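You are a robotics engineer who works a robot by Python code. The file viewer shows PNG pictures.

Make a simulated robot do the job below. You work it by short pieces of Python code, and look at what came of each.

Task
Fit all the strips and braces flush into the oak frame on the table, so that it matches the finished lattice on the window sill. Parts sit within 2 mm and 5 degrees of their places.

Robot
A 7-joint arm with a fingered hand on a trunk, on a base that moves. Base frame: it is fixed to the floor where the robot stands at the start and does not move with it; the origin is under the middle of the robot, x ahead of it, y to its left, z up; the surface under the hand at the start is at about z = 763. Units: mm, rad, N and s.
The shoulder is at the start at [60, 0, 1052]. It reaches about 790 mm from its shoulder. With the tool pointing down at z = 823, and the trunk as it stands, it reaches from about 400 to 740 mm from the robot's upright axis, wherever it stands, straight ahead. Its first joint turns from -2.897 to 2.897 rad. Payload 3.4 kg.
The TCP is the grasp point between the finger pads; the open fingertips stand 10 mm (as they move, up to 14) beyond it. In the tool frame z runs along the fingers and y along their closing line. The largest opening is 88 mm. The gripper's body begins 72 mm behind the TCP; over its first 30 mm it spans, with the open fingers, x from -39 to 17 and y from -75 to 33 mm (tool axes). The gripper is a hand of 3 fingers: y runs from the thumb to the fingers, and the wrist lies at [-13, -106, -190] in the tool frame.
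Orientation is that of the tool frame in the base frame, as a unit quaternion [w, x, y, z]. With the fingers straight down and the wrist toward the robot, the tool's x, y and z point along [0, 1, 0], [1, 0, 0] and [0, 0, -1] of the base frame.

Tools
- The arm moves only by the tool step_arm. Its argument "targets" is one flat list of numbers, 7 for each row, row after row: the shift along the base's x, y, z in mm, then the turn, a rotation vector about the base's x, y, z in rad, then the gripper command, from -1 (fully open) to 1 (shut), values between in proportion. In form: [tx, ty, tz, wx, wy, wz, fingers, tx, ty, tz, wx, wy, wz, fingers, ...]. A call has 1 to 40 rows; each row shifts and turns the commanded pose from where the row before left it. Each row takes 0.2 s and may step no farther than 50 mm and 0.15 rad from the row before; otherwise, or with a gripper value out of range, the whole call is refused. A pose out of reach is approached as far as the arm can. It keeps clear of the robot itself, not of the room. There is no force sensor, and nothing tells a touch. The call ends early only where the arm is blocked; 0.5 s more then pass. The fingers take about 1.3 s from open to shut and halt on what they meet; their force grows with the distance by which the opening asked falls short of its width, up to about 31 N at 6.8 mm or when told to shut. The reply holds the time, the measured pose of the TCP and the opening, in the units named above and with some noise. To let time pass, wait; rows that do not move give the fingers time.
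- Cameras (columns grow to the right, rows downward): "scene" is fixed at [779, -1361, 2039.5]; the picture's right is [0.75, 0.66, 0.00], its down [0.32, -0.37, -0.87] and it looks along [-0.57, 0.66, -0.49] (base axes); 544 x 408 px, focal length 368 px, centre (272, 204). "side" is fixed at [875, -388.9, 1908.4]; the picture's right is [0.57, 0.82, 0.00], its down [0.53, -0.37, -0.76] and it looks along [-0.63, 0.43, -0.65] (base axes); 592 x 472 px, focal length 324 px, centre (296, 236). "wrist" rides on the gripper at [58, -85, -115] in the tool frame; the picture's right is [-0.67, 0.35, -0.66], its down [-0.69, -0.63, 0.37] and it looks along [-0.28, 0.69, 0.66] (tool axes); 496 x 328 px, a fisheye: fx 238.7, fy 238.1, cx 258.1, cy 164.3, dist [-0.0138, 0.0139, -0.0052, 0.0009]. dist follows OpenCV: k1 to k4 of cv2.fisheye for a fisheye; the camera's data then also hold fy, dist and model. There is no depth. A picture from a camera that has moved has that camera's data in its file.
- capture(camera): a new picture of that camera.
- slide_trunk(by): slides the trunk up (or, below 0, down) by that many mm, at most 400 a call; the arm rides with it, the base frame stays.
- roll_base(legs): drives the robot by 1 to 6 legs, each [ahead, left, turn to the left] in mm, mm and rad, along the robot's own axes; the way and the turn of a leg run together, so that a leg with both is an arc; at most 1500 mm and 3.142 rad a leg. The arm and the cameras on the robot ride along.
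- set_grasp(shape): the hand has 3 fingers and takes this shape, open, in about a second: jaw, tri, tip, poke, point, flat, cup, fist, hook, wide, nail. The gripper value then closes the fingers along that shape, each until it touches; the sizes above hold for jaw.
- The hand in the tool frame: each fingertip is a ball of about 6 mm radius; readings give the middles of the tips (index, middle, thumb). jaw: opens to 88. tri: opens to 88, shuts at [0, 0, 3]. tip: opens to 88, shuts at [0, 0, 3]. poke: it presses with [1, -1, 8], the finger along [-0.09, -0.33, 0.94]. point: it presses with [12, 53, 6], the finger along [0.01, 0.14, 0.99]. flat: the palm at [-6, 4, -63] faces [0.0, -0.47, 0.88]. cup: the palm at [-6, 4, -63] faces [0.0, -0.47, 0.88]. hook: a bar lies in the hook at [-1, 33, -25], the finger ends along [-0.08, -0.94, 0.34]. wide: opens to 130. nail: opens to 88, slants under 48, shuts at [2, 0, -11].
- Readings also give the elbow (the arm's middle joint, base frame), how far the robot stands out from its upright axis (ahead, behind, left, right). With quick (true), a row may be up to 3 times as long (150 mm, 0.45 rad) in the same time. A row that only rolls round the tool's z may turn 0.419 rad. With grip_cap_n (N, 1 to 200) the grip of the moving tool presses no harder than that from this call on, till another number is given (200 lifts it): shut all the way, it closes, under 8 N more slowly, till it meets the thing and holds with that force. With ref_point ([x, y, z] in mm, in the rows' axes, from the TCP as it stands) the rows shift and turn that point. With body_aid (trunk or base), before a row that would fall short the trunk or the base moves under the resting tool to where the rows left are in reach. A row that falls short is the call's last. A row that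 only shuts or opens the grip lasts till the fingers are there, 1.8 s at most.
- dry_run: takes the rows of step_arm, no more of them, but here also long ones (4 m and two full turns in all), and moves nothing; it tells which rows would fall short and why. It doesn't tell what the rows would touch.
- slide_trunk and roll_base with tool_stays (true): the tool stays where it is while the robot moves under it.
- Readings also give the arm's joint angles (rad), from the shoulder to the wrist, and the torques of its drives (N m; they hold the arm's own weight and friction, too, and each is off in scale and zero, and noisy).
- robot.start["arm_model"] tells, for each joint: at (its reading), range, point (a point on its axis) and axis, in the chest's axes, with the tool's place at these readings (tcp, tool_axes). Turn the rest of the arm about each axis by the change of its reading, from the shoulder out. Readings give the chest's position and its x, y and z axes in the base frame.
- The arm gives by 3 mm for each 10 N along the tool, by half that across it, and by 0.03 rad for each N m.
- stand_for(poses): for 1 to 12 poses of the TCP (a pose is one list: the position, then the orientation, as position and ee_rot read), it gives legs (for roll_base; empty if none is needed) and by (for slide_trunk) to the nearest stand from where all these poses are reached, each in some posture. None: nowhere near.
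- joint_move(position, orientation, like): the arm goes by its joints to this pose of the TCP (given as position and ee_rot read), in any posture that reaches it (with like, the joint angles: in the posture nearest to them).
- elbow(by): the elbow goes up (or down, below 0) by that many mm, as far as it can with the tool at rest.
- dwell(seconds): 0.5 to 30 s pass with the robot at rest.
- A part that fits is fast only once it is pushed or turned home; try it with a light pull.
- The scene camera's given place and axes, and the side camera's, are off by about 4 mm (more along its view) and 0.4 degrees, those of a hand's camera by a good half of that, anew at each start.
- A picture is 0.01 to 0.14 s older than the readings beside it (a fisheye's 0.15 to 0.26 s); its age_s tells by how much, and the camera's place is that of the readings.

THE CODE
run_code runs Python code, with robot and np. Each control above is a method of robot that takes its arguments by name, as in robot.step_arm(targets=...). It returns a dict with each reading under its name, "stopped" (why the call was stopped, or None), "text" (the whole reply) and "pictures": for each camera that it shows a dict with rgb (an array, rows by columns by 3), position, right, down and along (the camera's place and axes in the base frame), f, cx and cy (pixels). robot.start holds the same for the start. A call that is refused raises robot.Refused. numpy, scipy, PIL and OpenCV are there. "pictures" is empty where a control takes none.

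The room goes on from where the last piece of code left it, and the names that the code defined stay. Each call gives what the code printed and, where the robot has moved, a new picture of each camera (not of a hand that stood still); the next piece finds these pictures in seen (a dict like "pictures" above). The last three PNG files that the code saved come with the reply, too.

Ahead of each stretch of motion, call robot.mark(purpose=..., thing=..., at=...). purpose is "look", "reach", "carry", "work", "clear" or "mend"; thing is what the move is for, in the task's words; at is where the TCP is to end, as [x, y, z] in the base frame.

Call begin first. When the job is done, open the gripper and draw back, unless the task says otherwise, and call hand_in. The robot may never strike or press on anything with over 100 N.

Request:
begin()

```text
The code runs in /workdir/runs/start0.
time_s: 0.0
position: [350.2, 436.8, 1020.9]
ee_rot: [0.001, 0.707, 0.707, 0.0]
width: 87.3
shape: jaw
fingertips: [[5.1, 49.2, 3.0], [-8.4, 49.7, 3.1], [0.2, -50.0, 0.4]]
joint angles: [1.196, -0.951, 1.752, 1.365, 0.497, 1.045, 0.77]
joint torques: [0.77, 9.66, -4.77, -2.83, -0.16, -0.25, 0.08]
elbow: [11.2, 213.5, 1198.4]
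trunk travel left (down, up): [-525.0, 65.0]
robot x, y, heading: [0.6, 0.5, -0.0]
stands out: [413.0, 254.0, 514.0, 256.0]
chest position: [-0.6, 2.0, 1051.6]
chest axes: [[1.0, 0.0, 0.0007], [0.0, 1.0, -0.0014], [-0.0007, 0.0014, 1.0]]
at 0 s; pictures: scene, wrist, side
```

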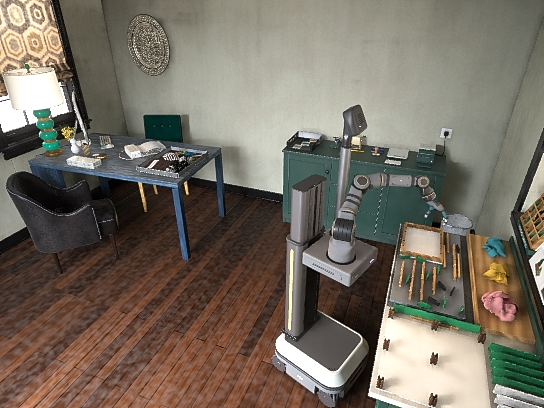

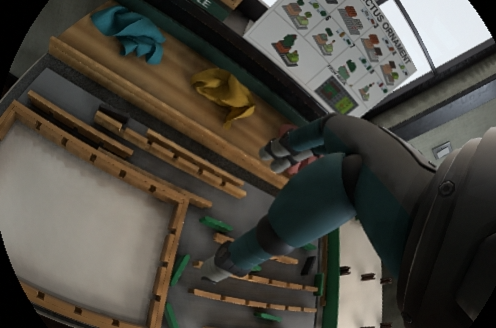

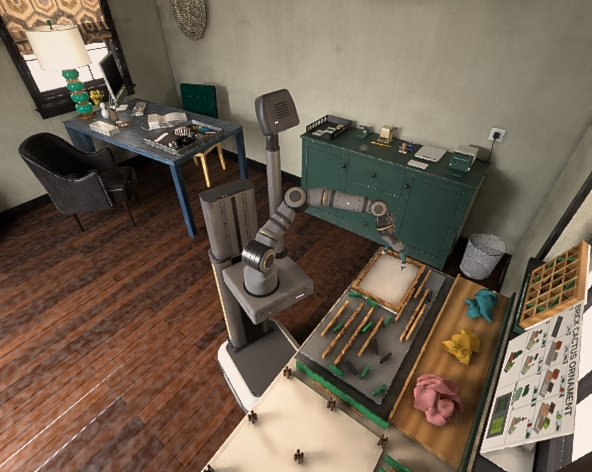

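```python
from PIL import Image
import cv2, os
print(robot.start.keys())
print(robot.start['arm_model'])
for k,p in robot.start['pictures'].items():
    print(k,{a:(b if a!='rgb' else b.shape) for a,b in p.items()})
def up(img,box,s,name):
    x0,y0,x1,y1=box
    im=Image.fromarray(np.asarray(img).astype(np.uint8)).crop(box).resize((int((x1-x0)*s),int((y1-y0)*s)),Image.LANCZOS)
    im.save(name)
P=robot.start['pictures']
up(P['side']['rgb'],(280,230,480,430),6,'a.png')
up(P['side']['rgb'],(490,220,592,350),8,'b.png')
up(P['wrist']['rgb'],(0,0,496,328),3,'c.png')
```

```text
dict_keys(['stopped', 'text', 'time_s', 'position', 'ee_rot', 'width', 'shape', 'fingertips', 'joint angles', 'joint torques', 'elbow', 'trunk travel left (down, up)', 'robot x, y, heading', 'stands out', 'chest position', 'chest axes', 'pictures', 'arm_model'])
{'at': [1.19538, -0.95086, 1.75161, 1.36555, 0.49707, 1.04563, 0.76934], 'range': [[-2.86234, 2.86234], [-1.46608, 2.05949], [-2.56563, 2.56563], [0.03491, 2.56563], [-2.86234, 2.86234], [-2.00713, 2.00713], [-3.00197, 3.00197]], 'point': [[60.7, -1.3, -153.2], [60.8, -1.5, 0.3], [37.5, 57.6, 45.8], [13.2, 211.1, 146.9], [76.4, 293.2, 165.0], [244.9, 420.5, 159.8], [287.0, 420.7, 103.9]], 'axis': [[-0.0007, 0.0014, -1.0], [0.9304, 0.3666, -0.0002], [-0.298, 0.7564, 0.5822], [-0.3774, 0.4669, -0.7997], [0.7977, 0.6026, -0.0247], [-0.5561, 0.719, -0.4168], [0.6018, 0.0025, -0.7986]], 'slides': [False, False, False, False, False, False, False], 'tcp': [350.8, 433.7, -30.0], 'tool_axes': [[-0.0007, 1.0, 0.0026], [1.0, 0.0007, 0.0], [0.0, 0.0026, -1.0]]}
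scene {'position': array([  779. , -1361. ,  2039.5]), 'right': array([0.7543, 0.6565, 0.    ]), 'down': array([ 0.3239, -0.3722, -0.8698]), 'along': array([-0.571 ,  0.6561, -0.4934]), 'f': 368.3, 'cx': 272.0, 'cy': 204.0, 'age_s': 0.082, 'rgb': (408, 544, 3)}
wrist {'position': array([ 263.5,  495.7, 1133.6]), 'right': array([ 0.3489, -0.6694,  0.6558]), 'down': array([-0.6272, -0.6868, -0.3673]), 'along': array([ 0.6963, -0.2831, -0.6596]), 'f': 238.7, 'cx': 258.1, 'cy': 164.3, 'fy': 238.1, 'dist': array([-0.0138,  0.0139, -0.0052,  0.0009]), 'model': 'fisheye', 'age_s': 0.232, 'rgb': (328, 496, 3)}
side {'position': array([ 875. , -388.9, 1908.4]), 'right': array([0.5688, 0.8225, 0.    ]), 'down': array([ 0.5341, -0.3694, -0.7605]), 'along': array([-0.6255,  0.4326, -0.6494]), 'f': 324.5, 'cx': 296.0, 'cy': 236.0, 'age_s': 0.082, 'rgb': (472, 592, 3)}
at 0 s; pictures: a.png, b.png, c.png
```

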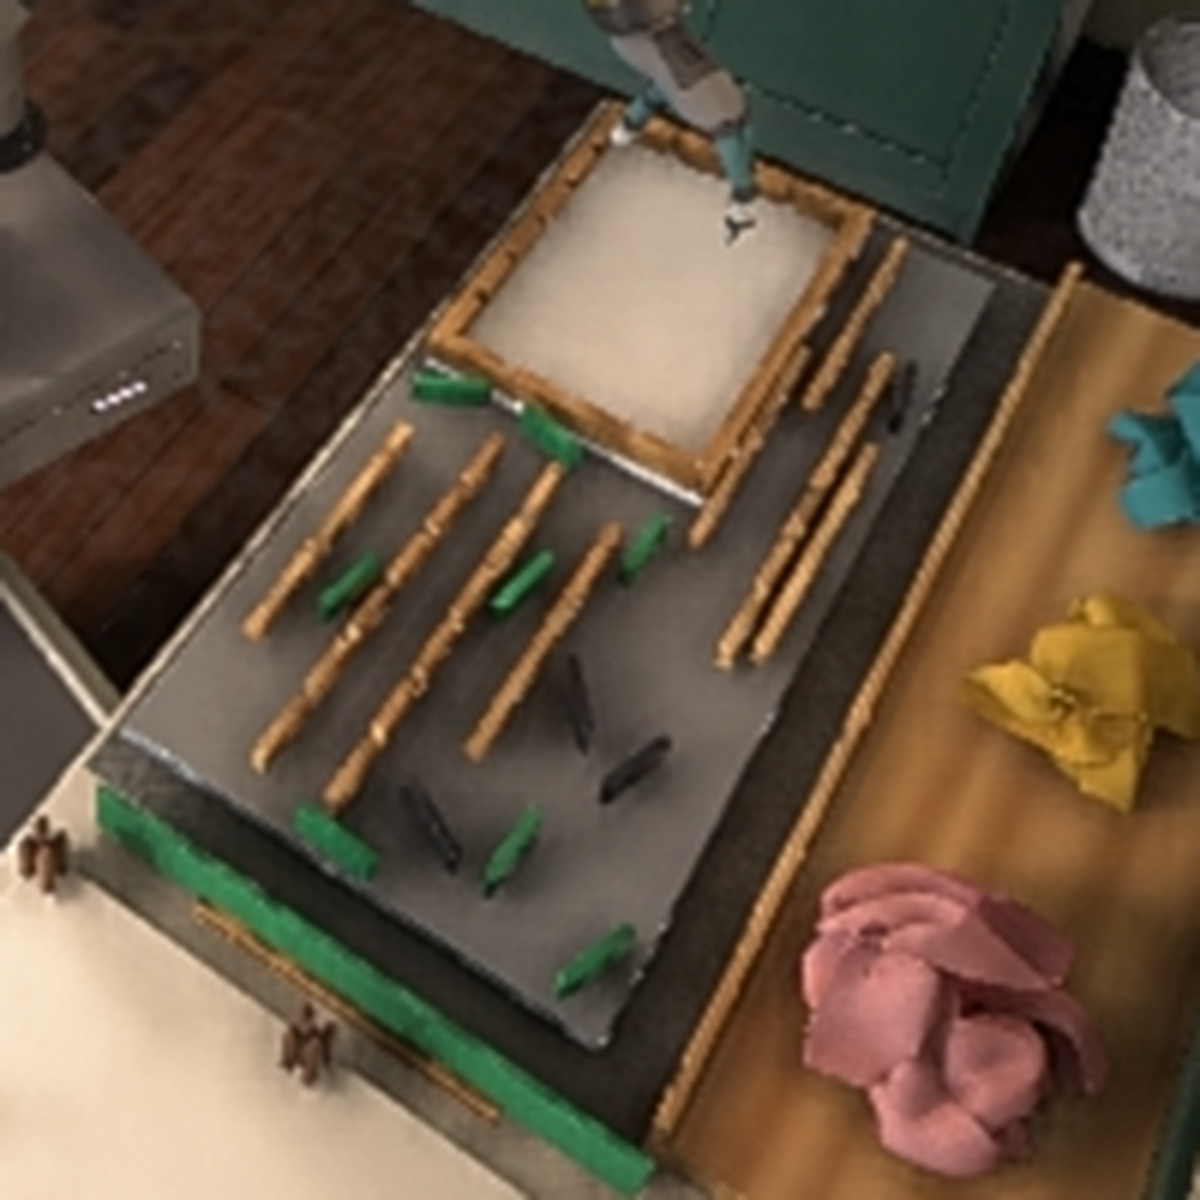

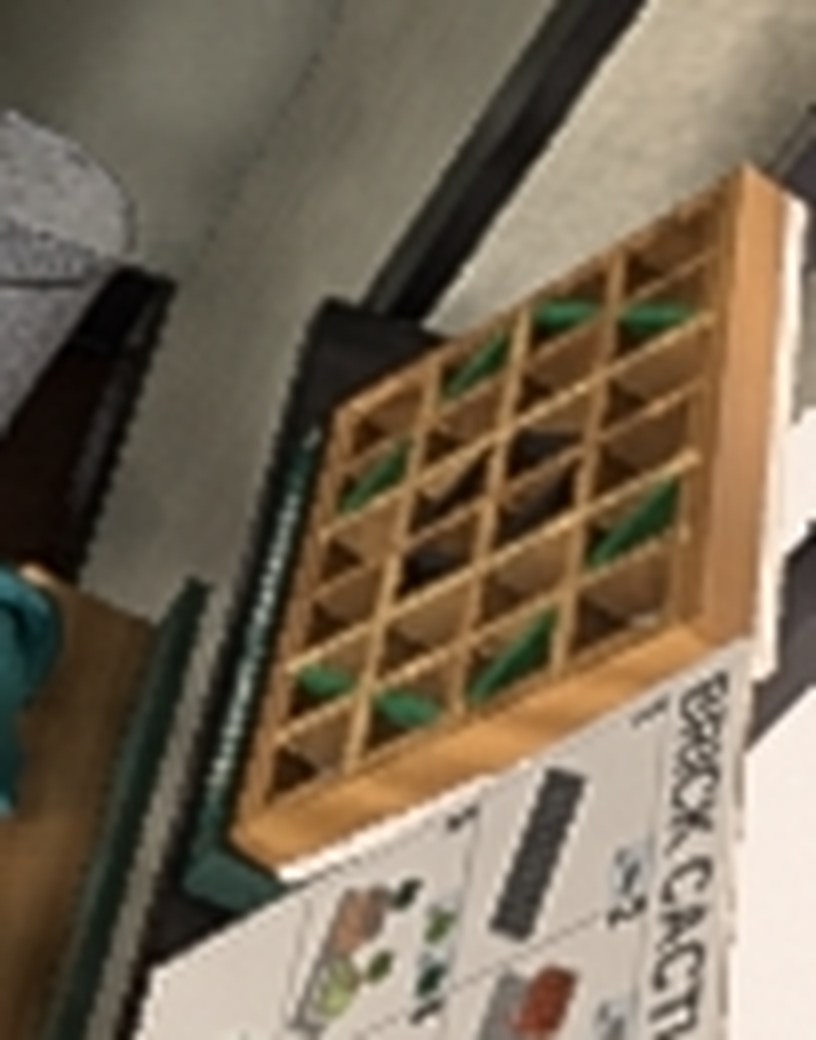

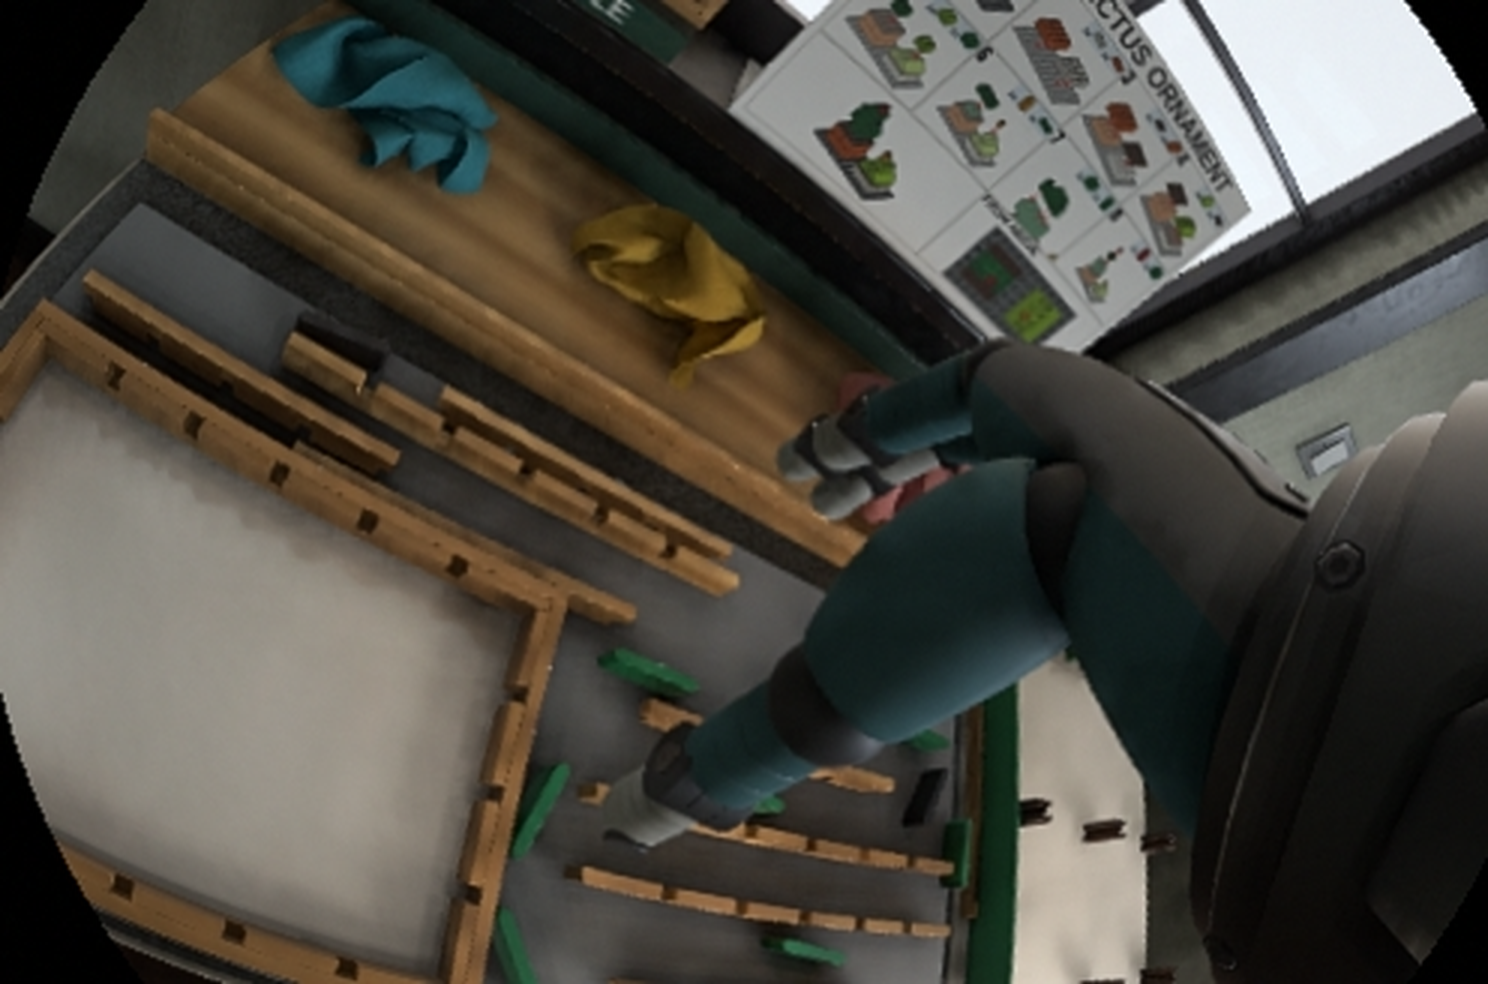

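```python
import time
def cap(cam,n=1):
    ims=[];p=None
    for i in range(n):
        r=robot.capture(camera=cam)
        p=r['pictures'][cam]; ims.append(p['rgb'].astype(float))
    q=dict(p); q['rgb']=np.mean(ims,0); q['all']=ims
    return q
t=time.time()
S0=cap('side',8); C0=cap('scene',8); W0=cap('wrist',6)
print(time.time()-t)
print(np.std(np.array(S0['all']),0).mean(),np.std(np.array(W0['all']),0).mean())
def proj(p,X):
    X=np.asarray(X,float); d=X-p['position']
    x=d@p['right'];y=d@p['down'];z=d@p['along']
    if p.get('model')=='fisheye':
        r=np.hypot(x,y);th=np.arctan2(r,z);k=p['dist']
        td=th*(1+k[0]*th**2+k[1]*th**4+k[2]*th**6+k[3]*th**8)
        s=td/np.maximum(r,1e-9)
        return np.stack([p['cx']+p['f']*x*s,p['cy']+p['fy']*y*s],-1)
    return np.stack([p['cx']+p['f']*x/z,p['cy']+p['f']*y/z],-1)
def ray(p,uv):
    uv=np.asarray(uv,float)
    if p.get('model')=='fisheye':
        a=(uv[...,0]-p['cx'])/p['f'];b=(uv[...,1]-p['cy'])/p['fy']
        td=np.hypot(a,b);th=td.copy();k=p['dist']
        for i in range(20):
            th=td/(1+k[0]*th**2+k[1]*th**4+k[2]*th**6+k[3]*th**8)
        s=np.sin(th)/np.maximum(td,1e-9)
        v=np.stack([a*s,b*s,np.cos(th)],-1)
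    else:
        v=np.stack([(uv[...,0]-p['cx'])/p['f'],(uv[...,1]-p['cy'])/p['f'],np.ones(uv.shape[:-1])],-1)
        v=v/np.linalg.norm(v,axis=-1,keepdims=True)
    return v@np.array([p['right'],p['down'],p['along']])
def onz(p,uv,z):
    d=ray(p,uv); t=(z-p['position'][2])/d[...,2]
    return p['position']+d*t[...,None]
def top(p,x0,x1,y0,y1,z,s=2,name=None,grid=50,gain=1.0):
    # picture: up = +x, left = +y
    H=int((x1-x0)*s);W=int((y1-y0)*s)
    xs=x1-(np.arange(H)+.5)/s; ys=y1-(np.arange(W)+.5)/s
    X=np.stack([xs[:,None]+0*ys[None],0*xs[:,None]+ys[None],np.full((H,W),z)],-1)
    uv=proj(p,X).astype(np.float32)
    im=cv2.remap(np.asarray(p['rgb'],np.float32),uv[...,0],uv[...,1],cv2.INTER_CUBIC)
    im=np.clip(im*gain,0,255).astype(np.uint8).copy()
    if grid:
        for x in range(int(np.ceil(x0/grid)*grid),int(x1)+1,grid):
            r=int((x1-x)*s); cv2.line(im,(0,r),(12,r),(0,255,255),1); cv2.putText(im,str(x),(14,r+4),0,0.4,(0,255,255),1)
        for y in range(int(np.ceil(y0/grid)*grid),int(y1)+1,grid):
            c=int((y1-y)*s); cv2.line(im,(c,0),(c,12),(0,255,255),1); cv2.putText(im,str(y),(c-12,24),0,0.4,(0,255,255),1)
        for x in range(int(np.ceil(x0/grid)*grid),int(x1)+1,grid):
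            for y in range(int(np.ceil(y0/grid)*grid),int(y1)+1,grid):
                cv2.circle(im,(int((y1-y)*s),int((x1-x)*s)),1,(0,255,255),-1)
    if name: Image.fromarray(im).save(name)
    return im
top(S0,150,700,-200,650,775,1.7,'a.png')
top(W0,150,700,-200,650,775,1.7,'b.png',gain=1.4)
top(C0,150,700,-200,650,775,1.7,'c.png')
```

```text
13.135257959365845
0.6904013686037317 4.502006354639886
at 0 s; pictures: a.png, b.png, c.png
```

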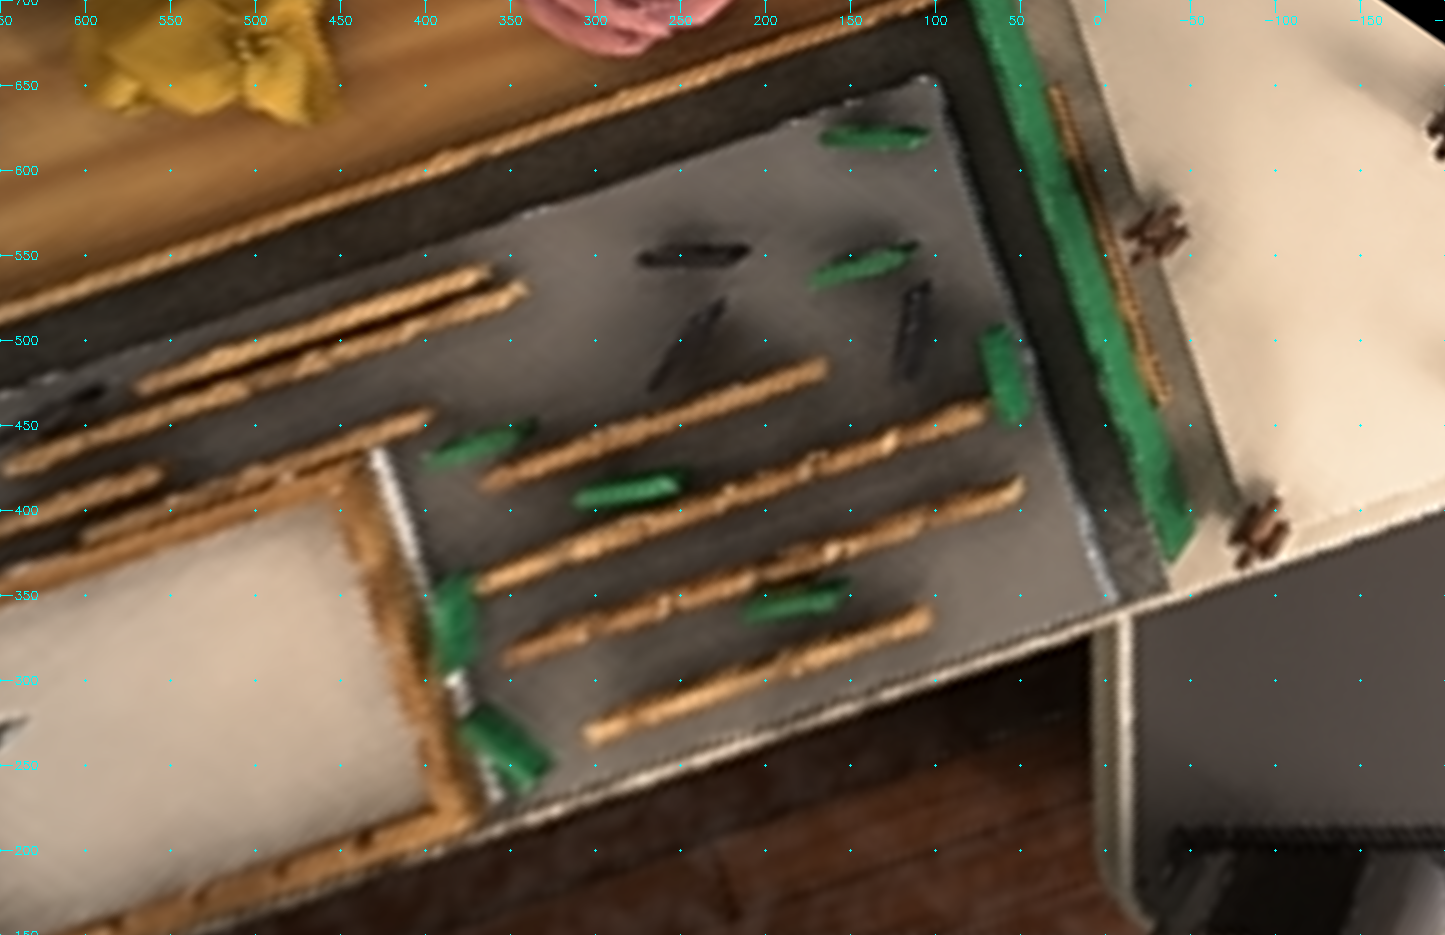

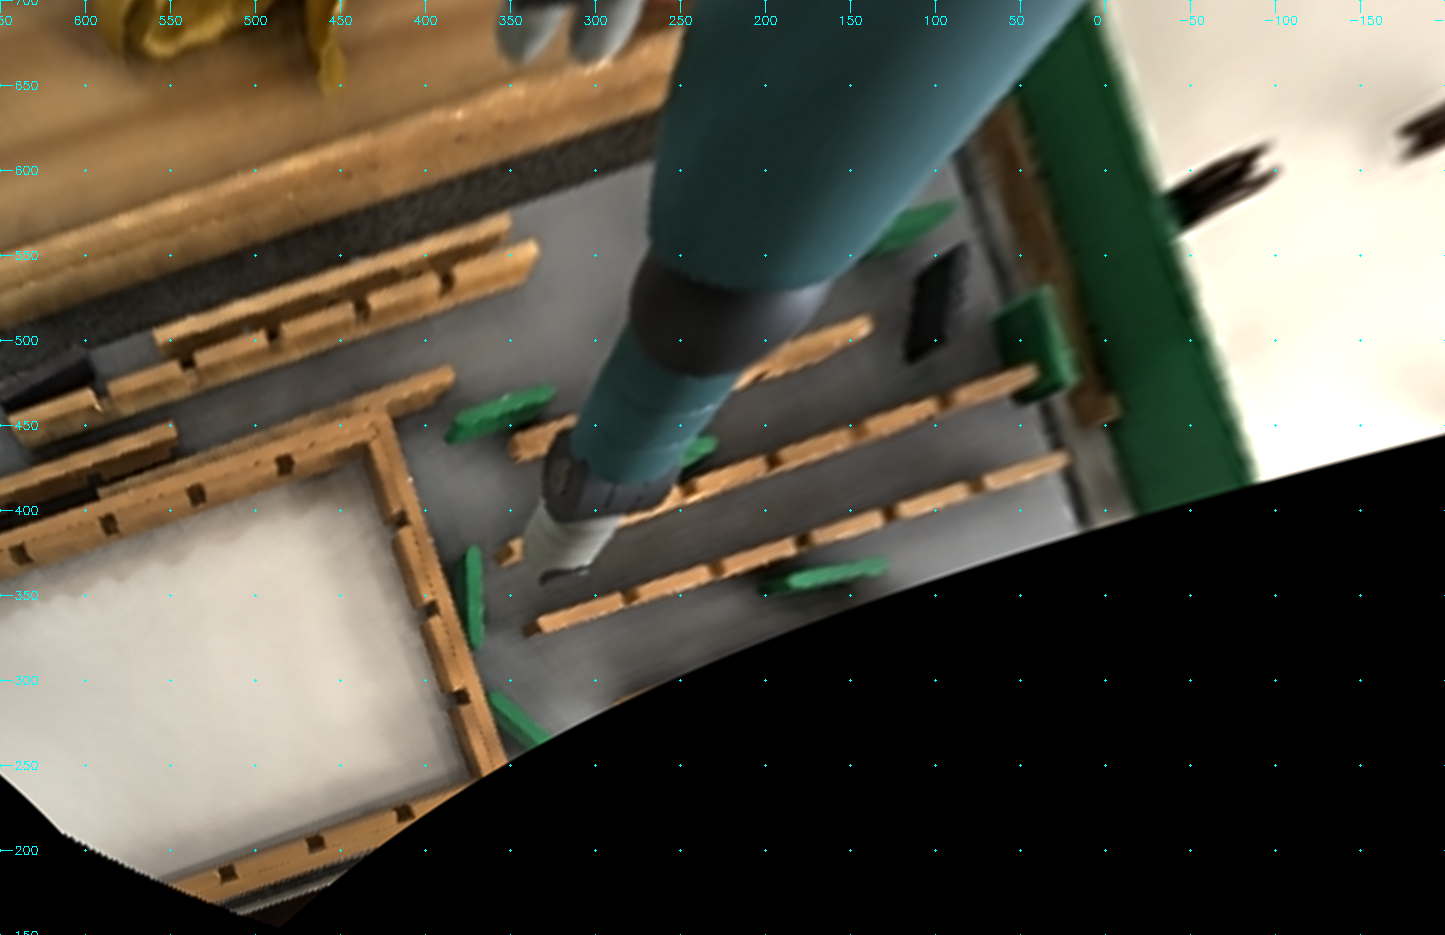

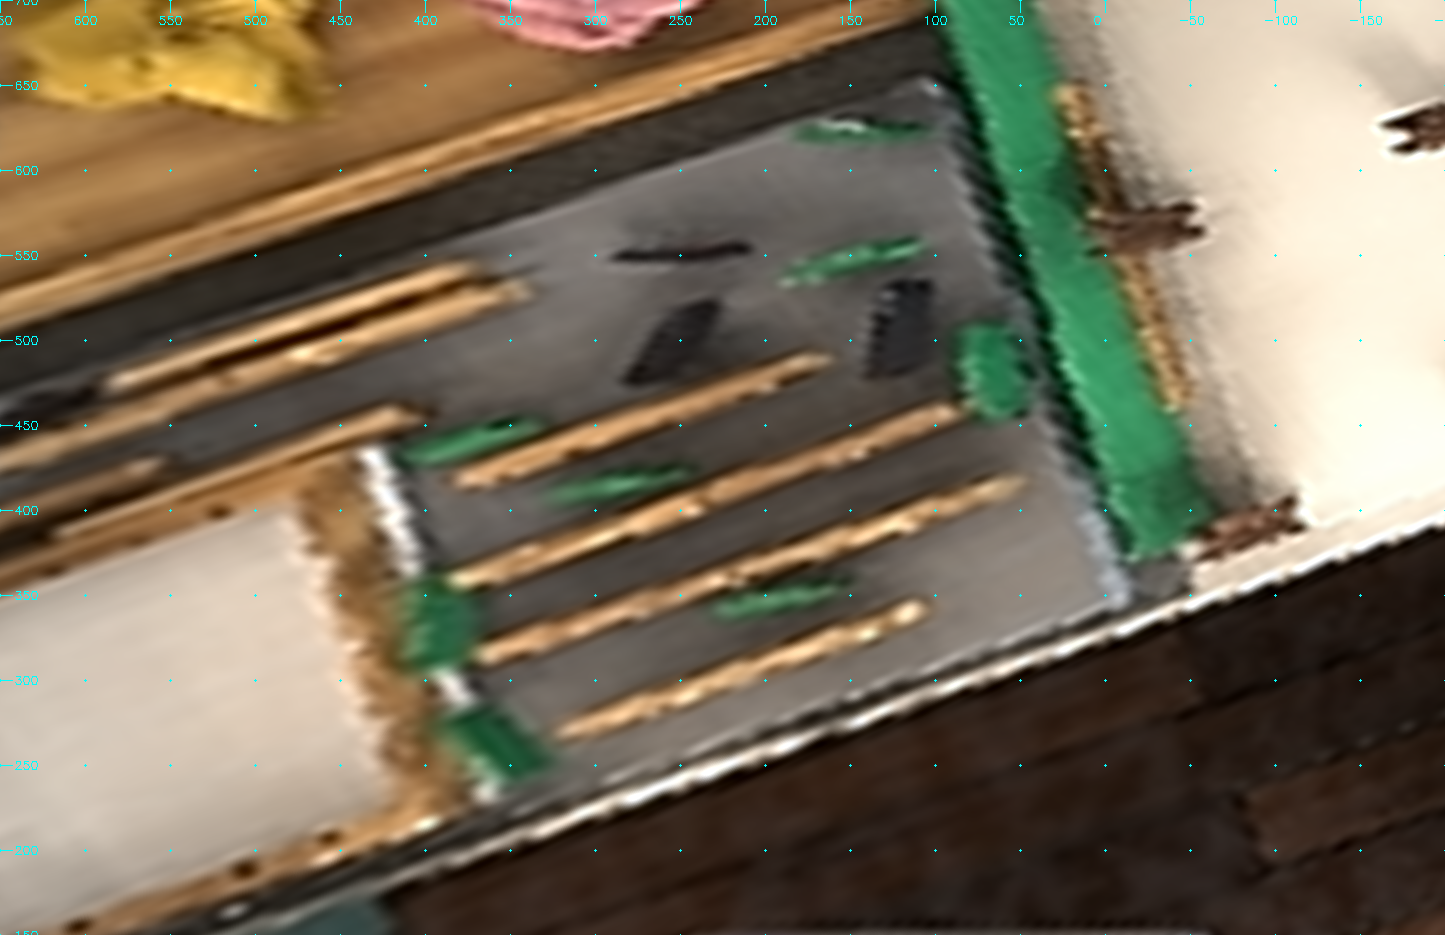

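```python
TH=np.radians(18.0)
def axes(th): 
    return np.array([np.cos(th),np.sin(th),0]),np.array([-np.sin(th),np.cos(th),0])
def topT(p,x0,x1,y0,y1,z,s=2,name=None,grid=50,gain=1.0,th=None,org=(0,0),gam=1.0):
    ex,ey=axes(TH if th is None else th)
    H=int((x1-x0)*s);W=int((y1-y0)*s)
    xs=x1-(np.arange(H)+.5)/s; ys=y1-(np.arange(W)+.5)/s
    X=xs[:,None,None]*ex+ys[None,:,None]*ey+np.array([org[0],org[1],z])
    uv=proj(p,X).astype(np.float32)
    im=cv2.remap(np.asarray(p['rgb'],np.float32),uv[...,0],uv[...,1],cv2.INTER_CUBIC)
    im=(np.clip(im*gain/255,0,1)**gam*255).astype(np.uint8).copy()
    if grid:
        gx=range(int(np.ceil(x0/grid)*grid),int(x1)+1,grid); gy=range(int(np.ceil(y0/grid)*grid),int(y1)+1,grid)
        for x in gx:
            r=int((x1-x)*s); cv2.putText(im,str(x),(2,r+4),0,0.4,(0,255,255),1)
        for y in gy:
            c=int((y1-y)*s); cv2.putText(im,str(y),(c-12,12),0,0.4,(0,255,255),1)
        for x in gx:
            for y in gy:
                cv2.circle(im,(int((y1-y)*s),int((x1-x)*s)),1,(0,255,255),-1)
    if name: Image.fromarray(im).save(name)
    return im
topT(S0,290,700,-160,720,785,1.8,'a.png',gam=0.8)
topT(W0,290,700,-160,720,785,1.8,'b.png',gain=1.4,gam=0.8)
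up(S0['rgb'],(510,235,592,335),12,'c.png')
```

```text
at 0 s; pictures: a.png, b.png, c.png
```

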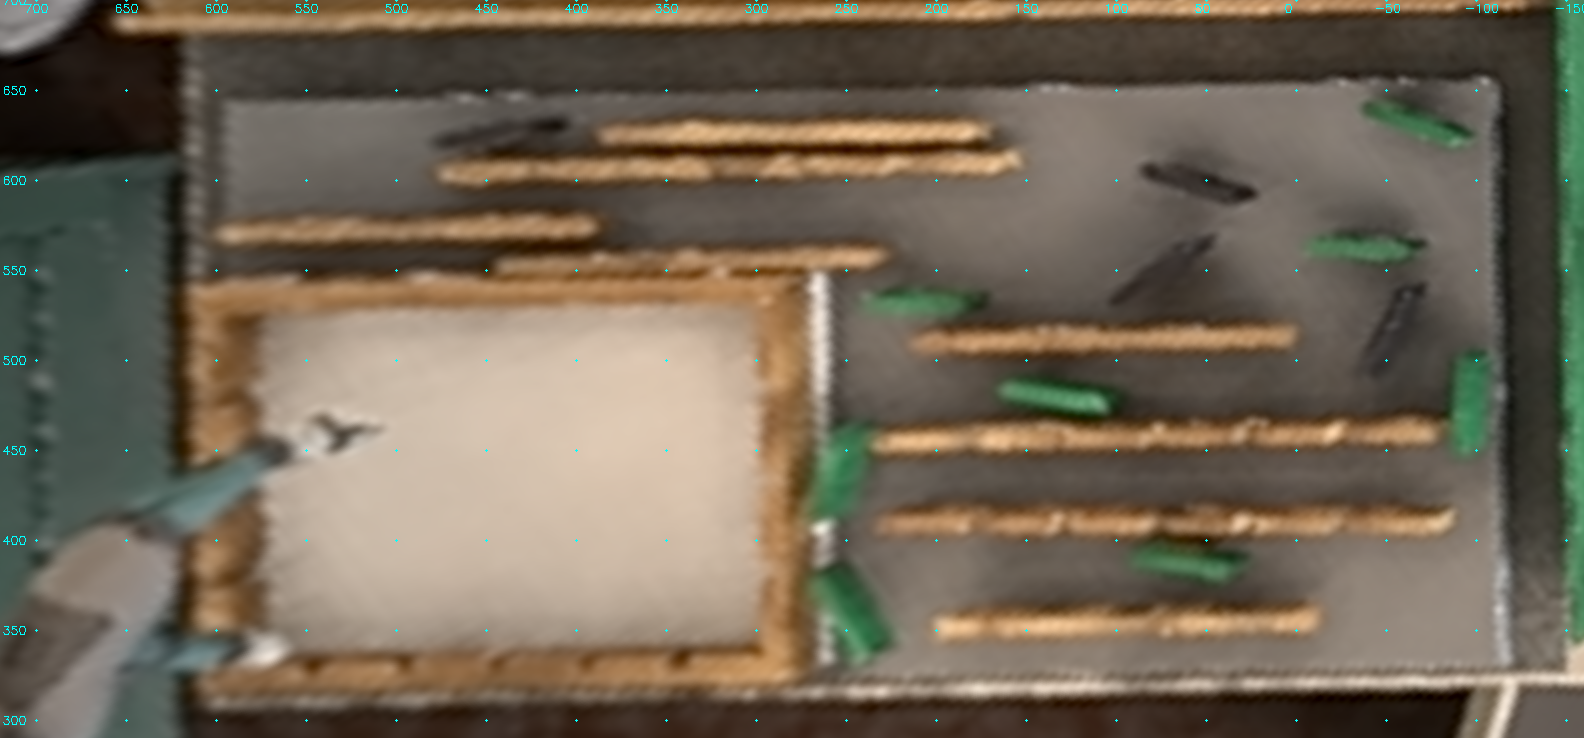

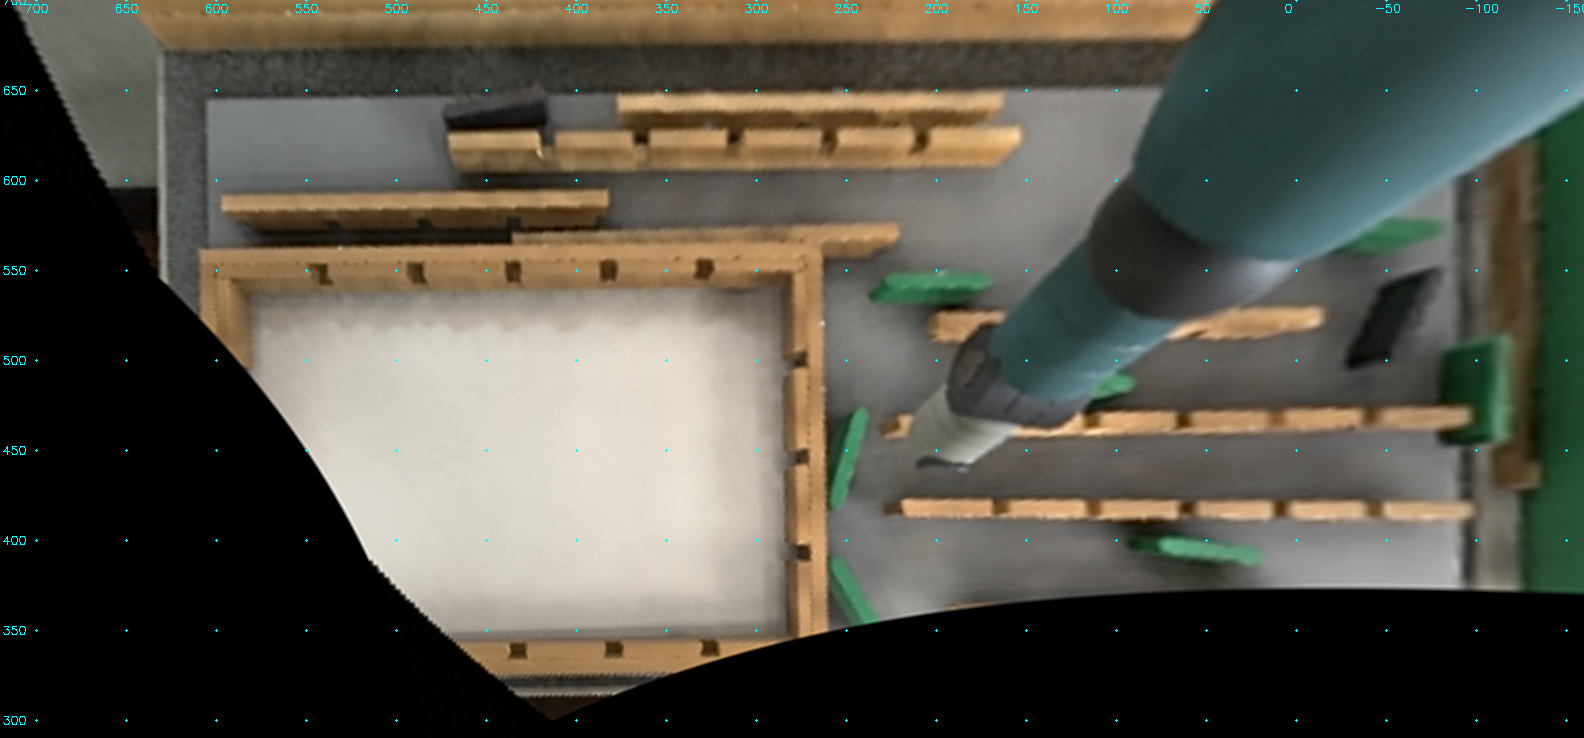

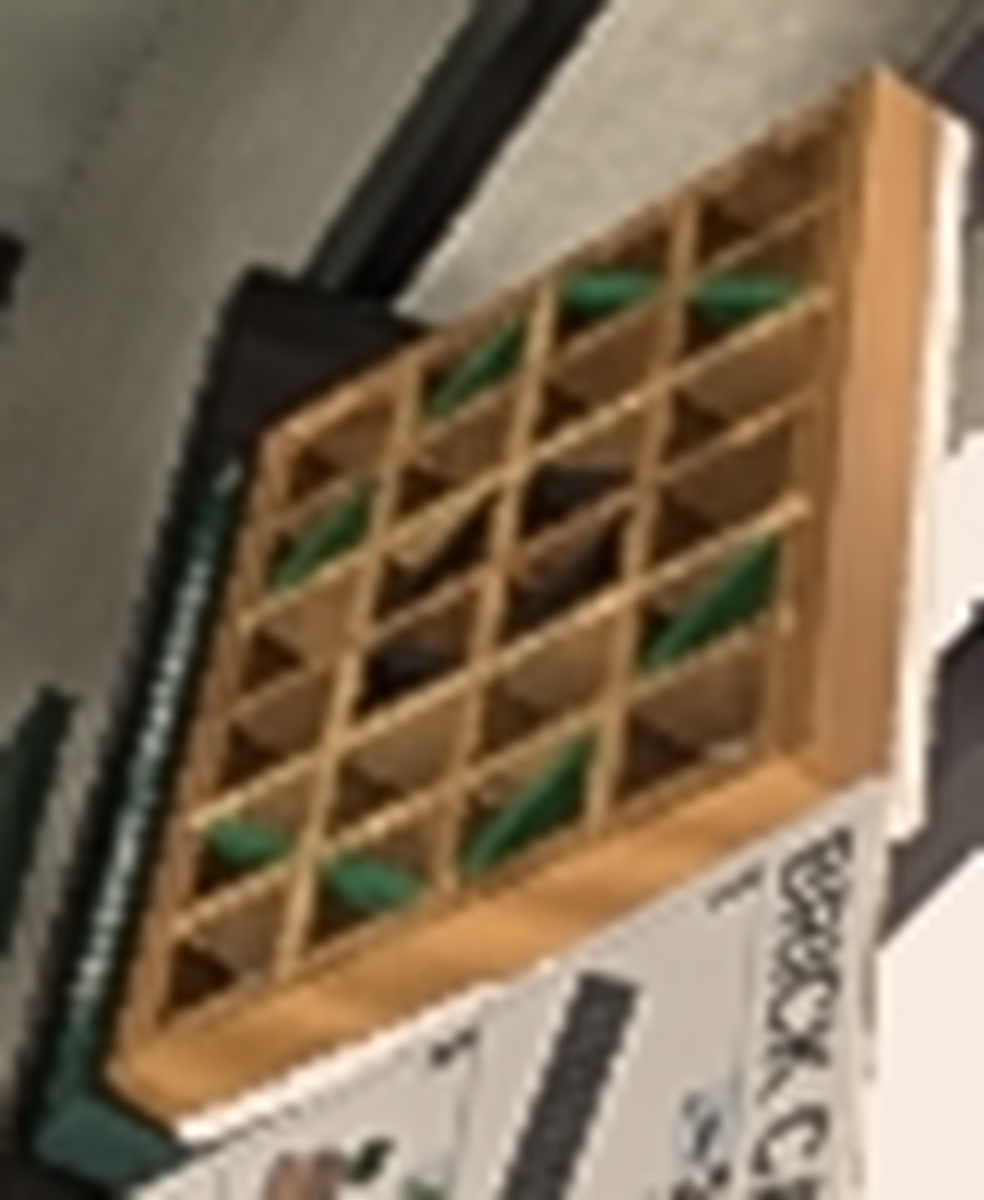

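```python
c=np.array([[880,65],[820,785],[110,1075],[265,435]])/12+[510,235]-0.5
Wd,Hd=1020,700
Hm=cv2.getPerspectiveTransform(np.float32([[40,40],[Wd-40,40],[Wd-40,Hd-40],[40,Hd-40]]),np.float32(c))
im=cv2.warpPerspective(S0['rgb'].astype(np.float32),Hm,(Wd,Hd),flags=cv2.INTER_CUBIC|cv2.WARP_INVERSE_MAP)
Image.fromarray((np.clip(im/255*1.2,0,1)**0.7*255).astype(np.uint8)).save('a.png')
up(C0['rgb'],(500,180,544,270),12,'b.png')
up(np.clip(W0['rgb']*1.4,0,255),(0,80,250,328),5,'c.png')
```

```text
at 0 s; pictures: a.png, b.png, c.png
```

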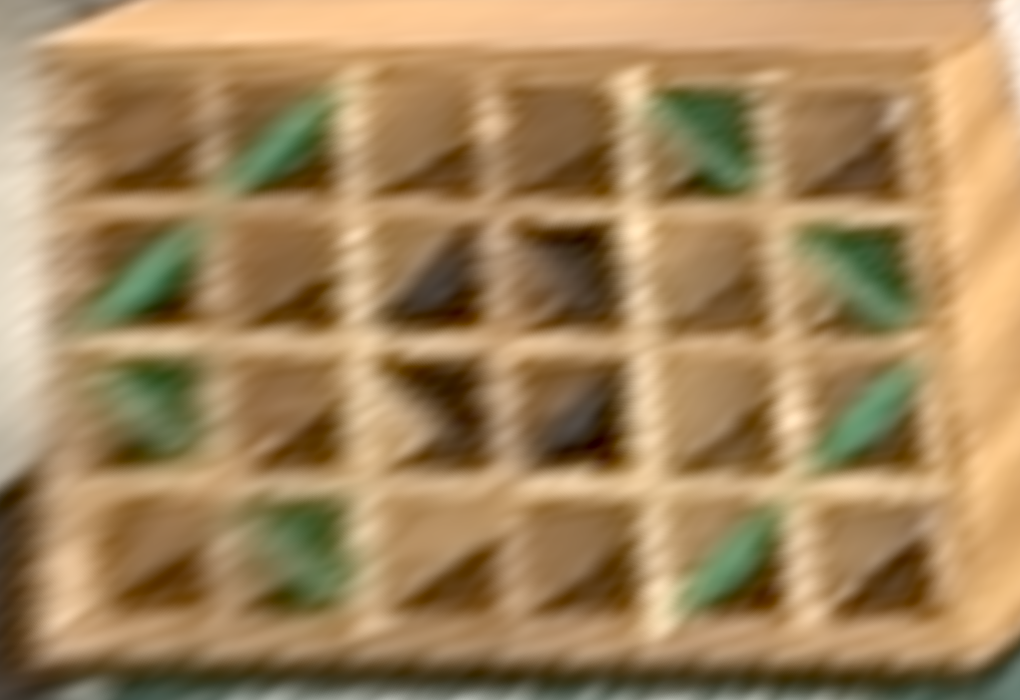

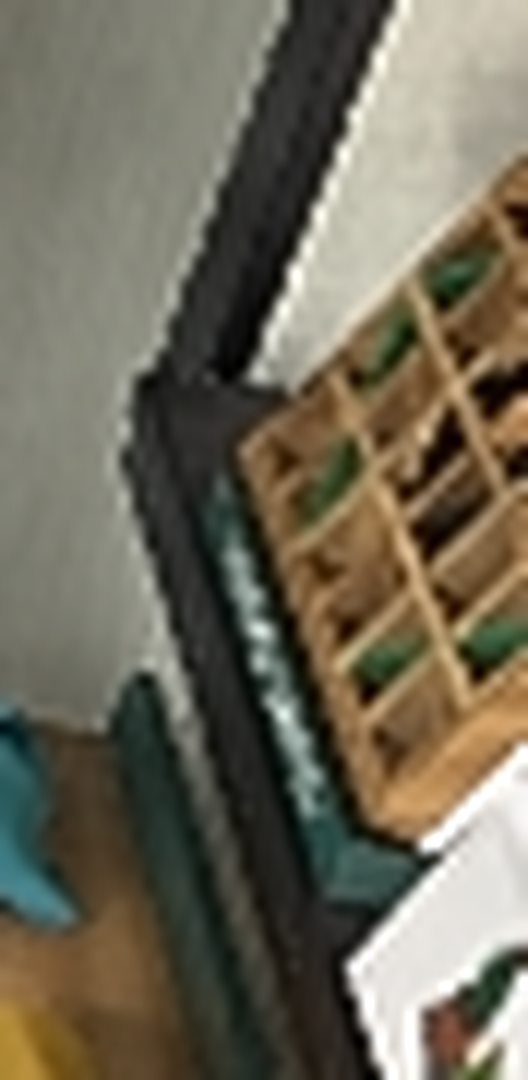

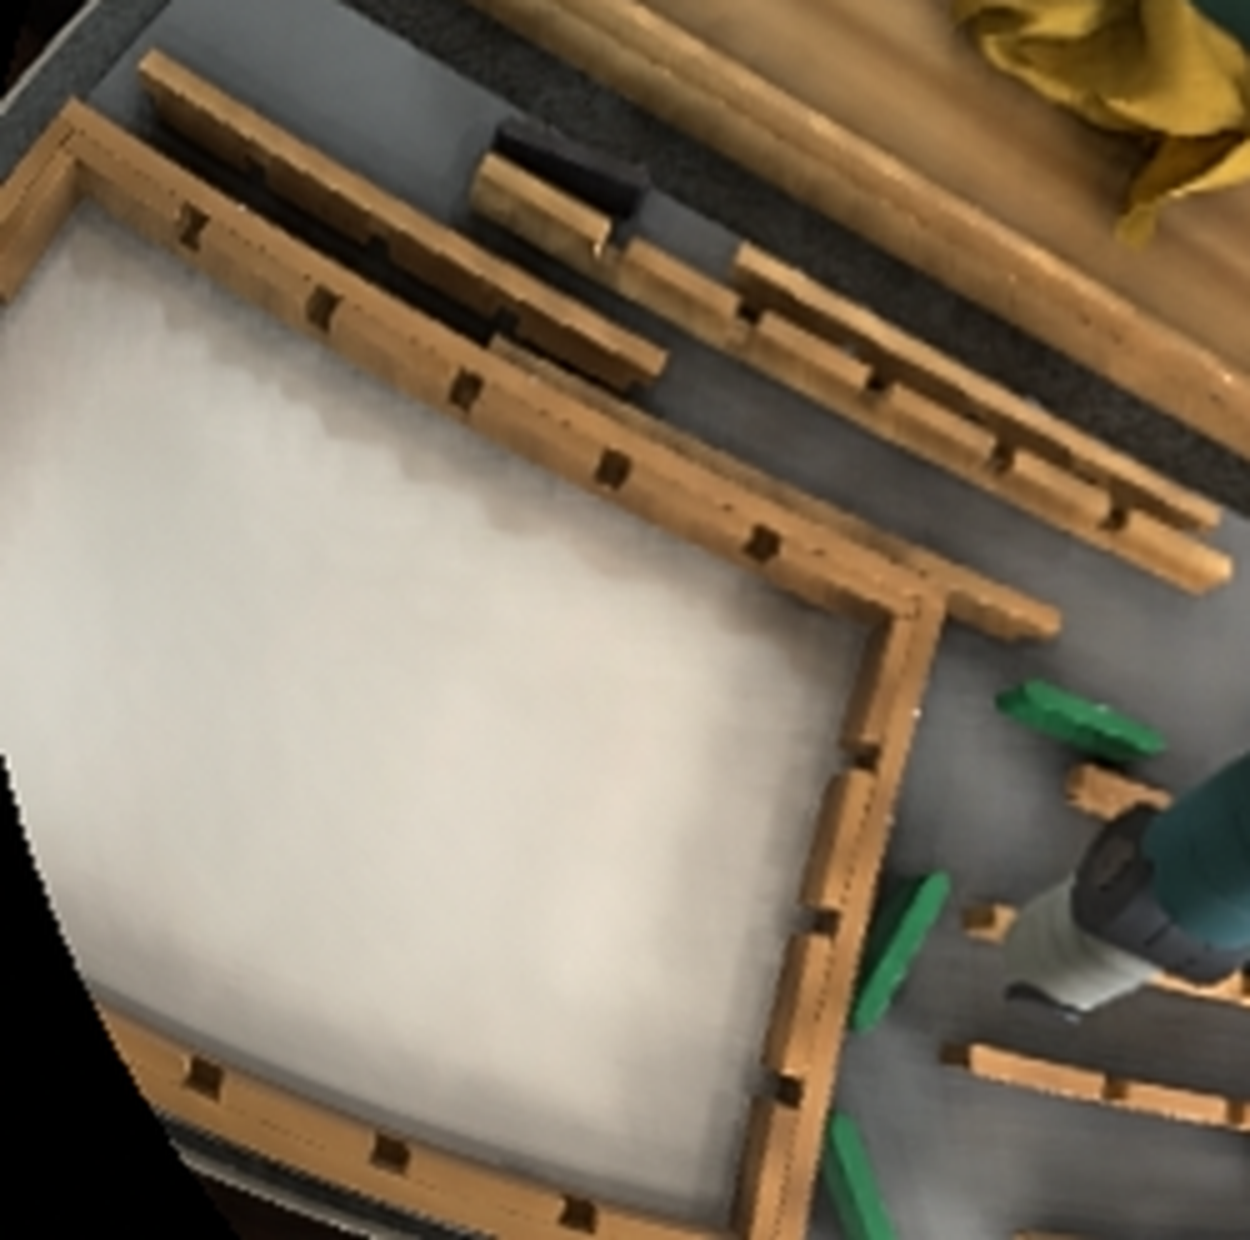

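```python
from scipy.spatial.transform import Rotation as Rot
from scipy.optimize import least_squares
AM=robot.start['arm_model']
q0=np.array(AM['at']);AX=np.array(AM['axis']);AX/=np.linalg.norm(AX,axis=1)[:,None];PT=np.array(AM['point']);RNG=np.array(AM['range'])
T0=np.eye(4);T0[:3,:3]=Rot.from_matrix(np.array(AM['tool_axes']).T).as_matrix();T0[:3,3]=AM['tcp']
def rodr(a,t):
    K=np.array([[0,-a[2],a[1]],[a[2],0,-a[0]],[-a[1],a[0],0]]);return np.eye(3)+np.sin(t)*K+(1-np.cos(t))*K@K
def fk(q,allp=False):
    T=np.eye(4);pts=[]
    for i in range(7):
        pts.append(T[:3,:3]@PT[i]+T[:3,3])
        R=rodr(AX[i],q[i]-q0[i]);M=np.eye(4);M[:3,:3]=R;M[:3,3]=PT[i]-R@PT[i];T=T@M
    return (T@T0,np.array(pts)) if allp else T@T0
def Rtool(yaw):
    # yaw: direction of tool y in the base frame
    y=np.array([np.cos(yaw),np.sin(yaw),0]);z=np.array([0,0,-1.]);return np.array([np.cross(y,z),y,z]).T
def quat(R):
    x,y,z,w=Rot.from_matrix(R).as_quat();return [w,x,y,z]
def Rq(q): return Rot.from_quat([q[1],q[2],q[3],q[0]]).as_matrix()
def ik(p,R,qi,w=0.02):
    def f(q):
        T=fk(q);return np.r_[(T[:3,3]-p),300*Rot.from_matrix(T[:3,:3]@R.T).as_rotvec(),w*(q-qi)*10]
    r=least_squares(f,np.clip(qi,RNG[:,0]+.051,RNG[:,1]-.051),bounds=(RNG[:,0]+.05,RNG[:,1]-.05),max_nfev=60)
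    return r.x,np.linalg.norm(r.fun[:6])
print(fk(np.zeros(7),True))
def T2B(x,y,z):
    ex,ey=axes(TH);return x*ex+y*ey+np.array([0,0,z])
def B2T(p):
    ex,ey=axes(TH);p=np.asarray(p);return np.stack([p@ex,p@ey,p[...,2]],-1)
# reach map in the chest frame (robot facing the table)
for dz in (0,-60):
  for yaw in (0,45,-45,90,-90):
    print('trunk',dz,'yaw',yaw)
    for x in (680,620,560,500,440,380,320):
        s=''
        for y in (360,240,120,0,-120,-240,-360):
            best=1e9
            for qi in (q0-np.array([1,0,0,0,0,0,0])*(-np.arctan2(y,x)*-1-0.9)*1,):
                q,e=ik(np.array([x,y,795-1052-dz]),Rtool(np.radians(yaw)),qi)
                best=min(best,e)
            s+=' ok' if best<1 else '  .'
        print(x,s)
```

```text
(array([[-5.22334223e-05, -7.98122022e-01,  6.02495838e-01,
         9.09549569e+01],
       [ 9.99999048e-01, -8.72372425e-04, -1.06893066e-03,
         9.99045524e+00],
       [ 1.37873785e-03,  6.02495209e-01,  7.98121308e-01,
         7.86681877e+02],
       [ 0.00000000e+00,  0.00000000e+00,  0.00000000e+00,
         1.00000000e+00]]), array([[ 6.07000000e+01, -1.30000000e+00, -1.53200000e+02],
       [ 6.07908561e+01, -1.51636788e+00,  2.99983486e-01],
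       [ 6.08486504e+01, -1.64228285e+00,  7.84404391e+01],
       [ 9.51834389e+01, -1.92130934e+00,  2.60635374e+02],
       [ 6.09907984e+01, -2.05709163e+00,  3.60099463e+02],
       [ 6.11329360e+01, -2.35314249e+00,  5.71344515e+02],
       [ 6.11887043e+01, -2.41785649e+00,  6.41324889e+02]]))
trunk 0 yaw 0
680   . ok ok ok  .  .  .
620   . ok ok ok ok  .  .
560  ok ok ok ok ok  .  .
500  ok ok ok ok ok  .  .
440  ok ok ok ok ok  .  .
380  ok ok ok  . ok  .  .
320  ok ok  .  .  . ok  .
trunk 0 yaw 45
680   .  . ok  .  .  .  .
620   . ok ok ok  .  .  .
560  ok ok ok ok  .  .  .
500  ok ok ok ok ok  .  .
440  ok ok ok ok ok  .  .
380  ok ok ok ok ok  .  .
320  ok ok  .  . ok  .  .
trunk 0 yaw -45
680   .  .  . ok ok  .  .
620   .  . ok ok ok  .  .
560   . ok ok ok ok ok  .
500  ok ok ok ok ok ok  .
440  ok ok ok ok ok ok  .
380  ok ok ok ok ok ok  .
320  ok ok ok  .  . ok  .
trunk 0 yaw 90
680   .  .  .  .  .  .  .
620   .  .  .  .  .  .  .
560   . ok ok  .  .  .  .
500  ok ok ok ok  .  .  .
440  ok ok ok ok  .  .  .
380  ok ok ok ok  .  .  .
320  ok ok ok ok  .  .  .
trunk 0 yaw -90
680   .  .  .  .  .  .  .
620   .  .  . ok ok  .  .
560   .  . ok ok ok ok  .
500   . ok ok ok ok ok  .
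440   . ok ok ok ok ok  .
380  ok ok ok ok ok ok  .
320  ok ok ok ok ok ok  .
trunk -60 yaw 0
680   . ok ok ok  .  .  .
620  ok ok ok ok ok  .  .
560  ok ok ok ok ok  .  .
500  ok ok ok ok ok  .  .
440  ok ok ok ok ok ok  .
380  ok ok  .  . ok ok  .
320  ok ok  .  .  . ok  .
trunk -60 yaw 45
680   .  . ok  .  .  .  .
620  ok ok ok ok  .  .  .
560  ok ok ok ok ok  .  .
500  ok ok ok ok ok  .  .
440  ok ok ok ok ok  .  .
380  ok ok ok ok ok  .  .
320  ok ok  .  . ok  .  .
trunk -60 yaw -45
680   .  . ok ok ok  .  .
620   . ok ok ok ok  .  .
560   . ok ok ok ok ok  .
500  ok ok ok ok ok ok  .
440  ok ok ok ok ok ok  .
380  ok ok ok ok  . ok  .
320  ok ok ok  .  . ok  .
trunk -60 yaw 90
680   .  .  .  .  .  .  .
620   .  .  .  .  .  .  .
560  ok ok ok ok  .  .  .
500  ok ok ok ok  .  .  .
440  ok ok ok ok  .  .  .
380  ok ok ok ok ok  .  .
320  ok ok ok ok  .  .  .
trunk -60 yaw -90
680   .  .  .  .  .  .  .
620   .  .  . ok ok  .  .
560   .  . ok ok ok ok  .
500   . ok ok ok ok ok  .
440   . ok ok ok ok ok  .
380  ok ok ok ok ok ok ok
320  ok ok ok ok ok ok ok
at 0 s; pictures: none, as the robot has not moved
```

```python
def g(im,gain=1.0,gam=0.6): return np.clip(np.asarray(im,float)*gain/255,0,1)**gam*255
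up(g(C0['rgb']),(250,160,480,408),4.5,'a.png')
up(g(S0['rgb']),(180,170,440,472),4,'b.png')
def tri(obs):
    A=np.zeros((3,3));b=np.zeros(3)
    for p,uv in obs:
        d=ray(p,uv);M=np.eye(3)-np.outer(d,d);A+=M;b+=M@p['position']
    X=np.linalg.solve(A,b);return X,[np.round(proj(p,X)-uv,1) for p,uv in obs]
poses=[]
for (x,y,yaw) in [(632,-68,-20),(478,-98,80),(520,-55,60),(360,247,-60),(628,442,10),(362,357,45),(362,357,-45),(518,513,-45),(466,565,-45),(440,540,90),(415,70,0)]:
    poses.append(list(T2B(x,y,795))+quat(Rtool(TH+np.radians(yaw))))
try:
    r=robot.stand_for(poses=poses);print(r['text'])
except Exception as e: print(e)
```

```text
legs: None
by: None
at 0 s; pictures: scene, wrist, side, a.png, b.png
```

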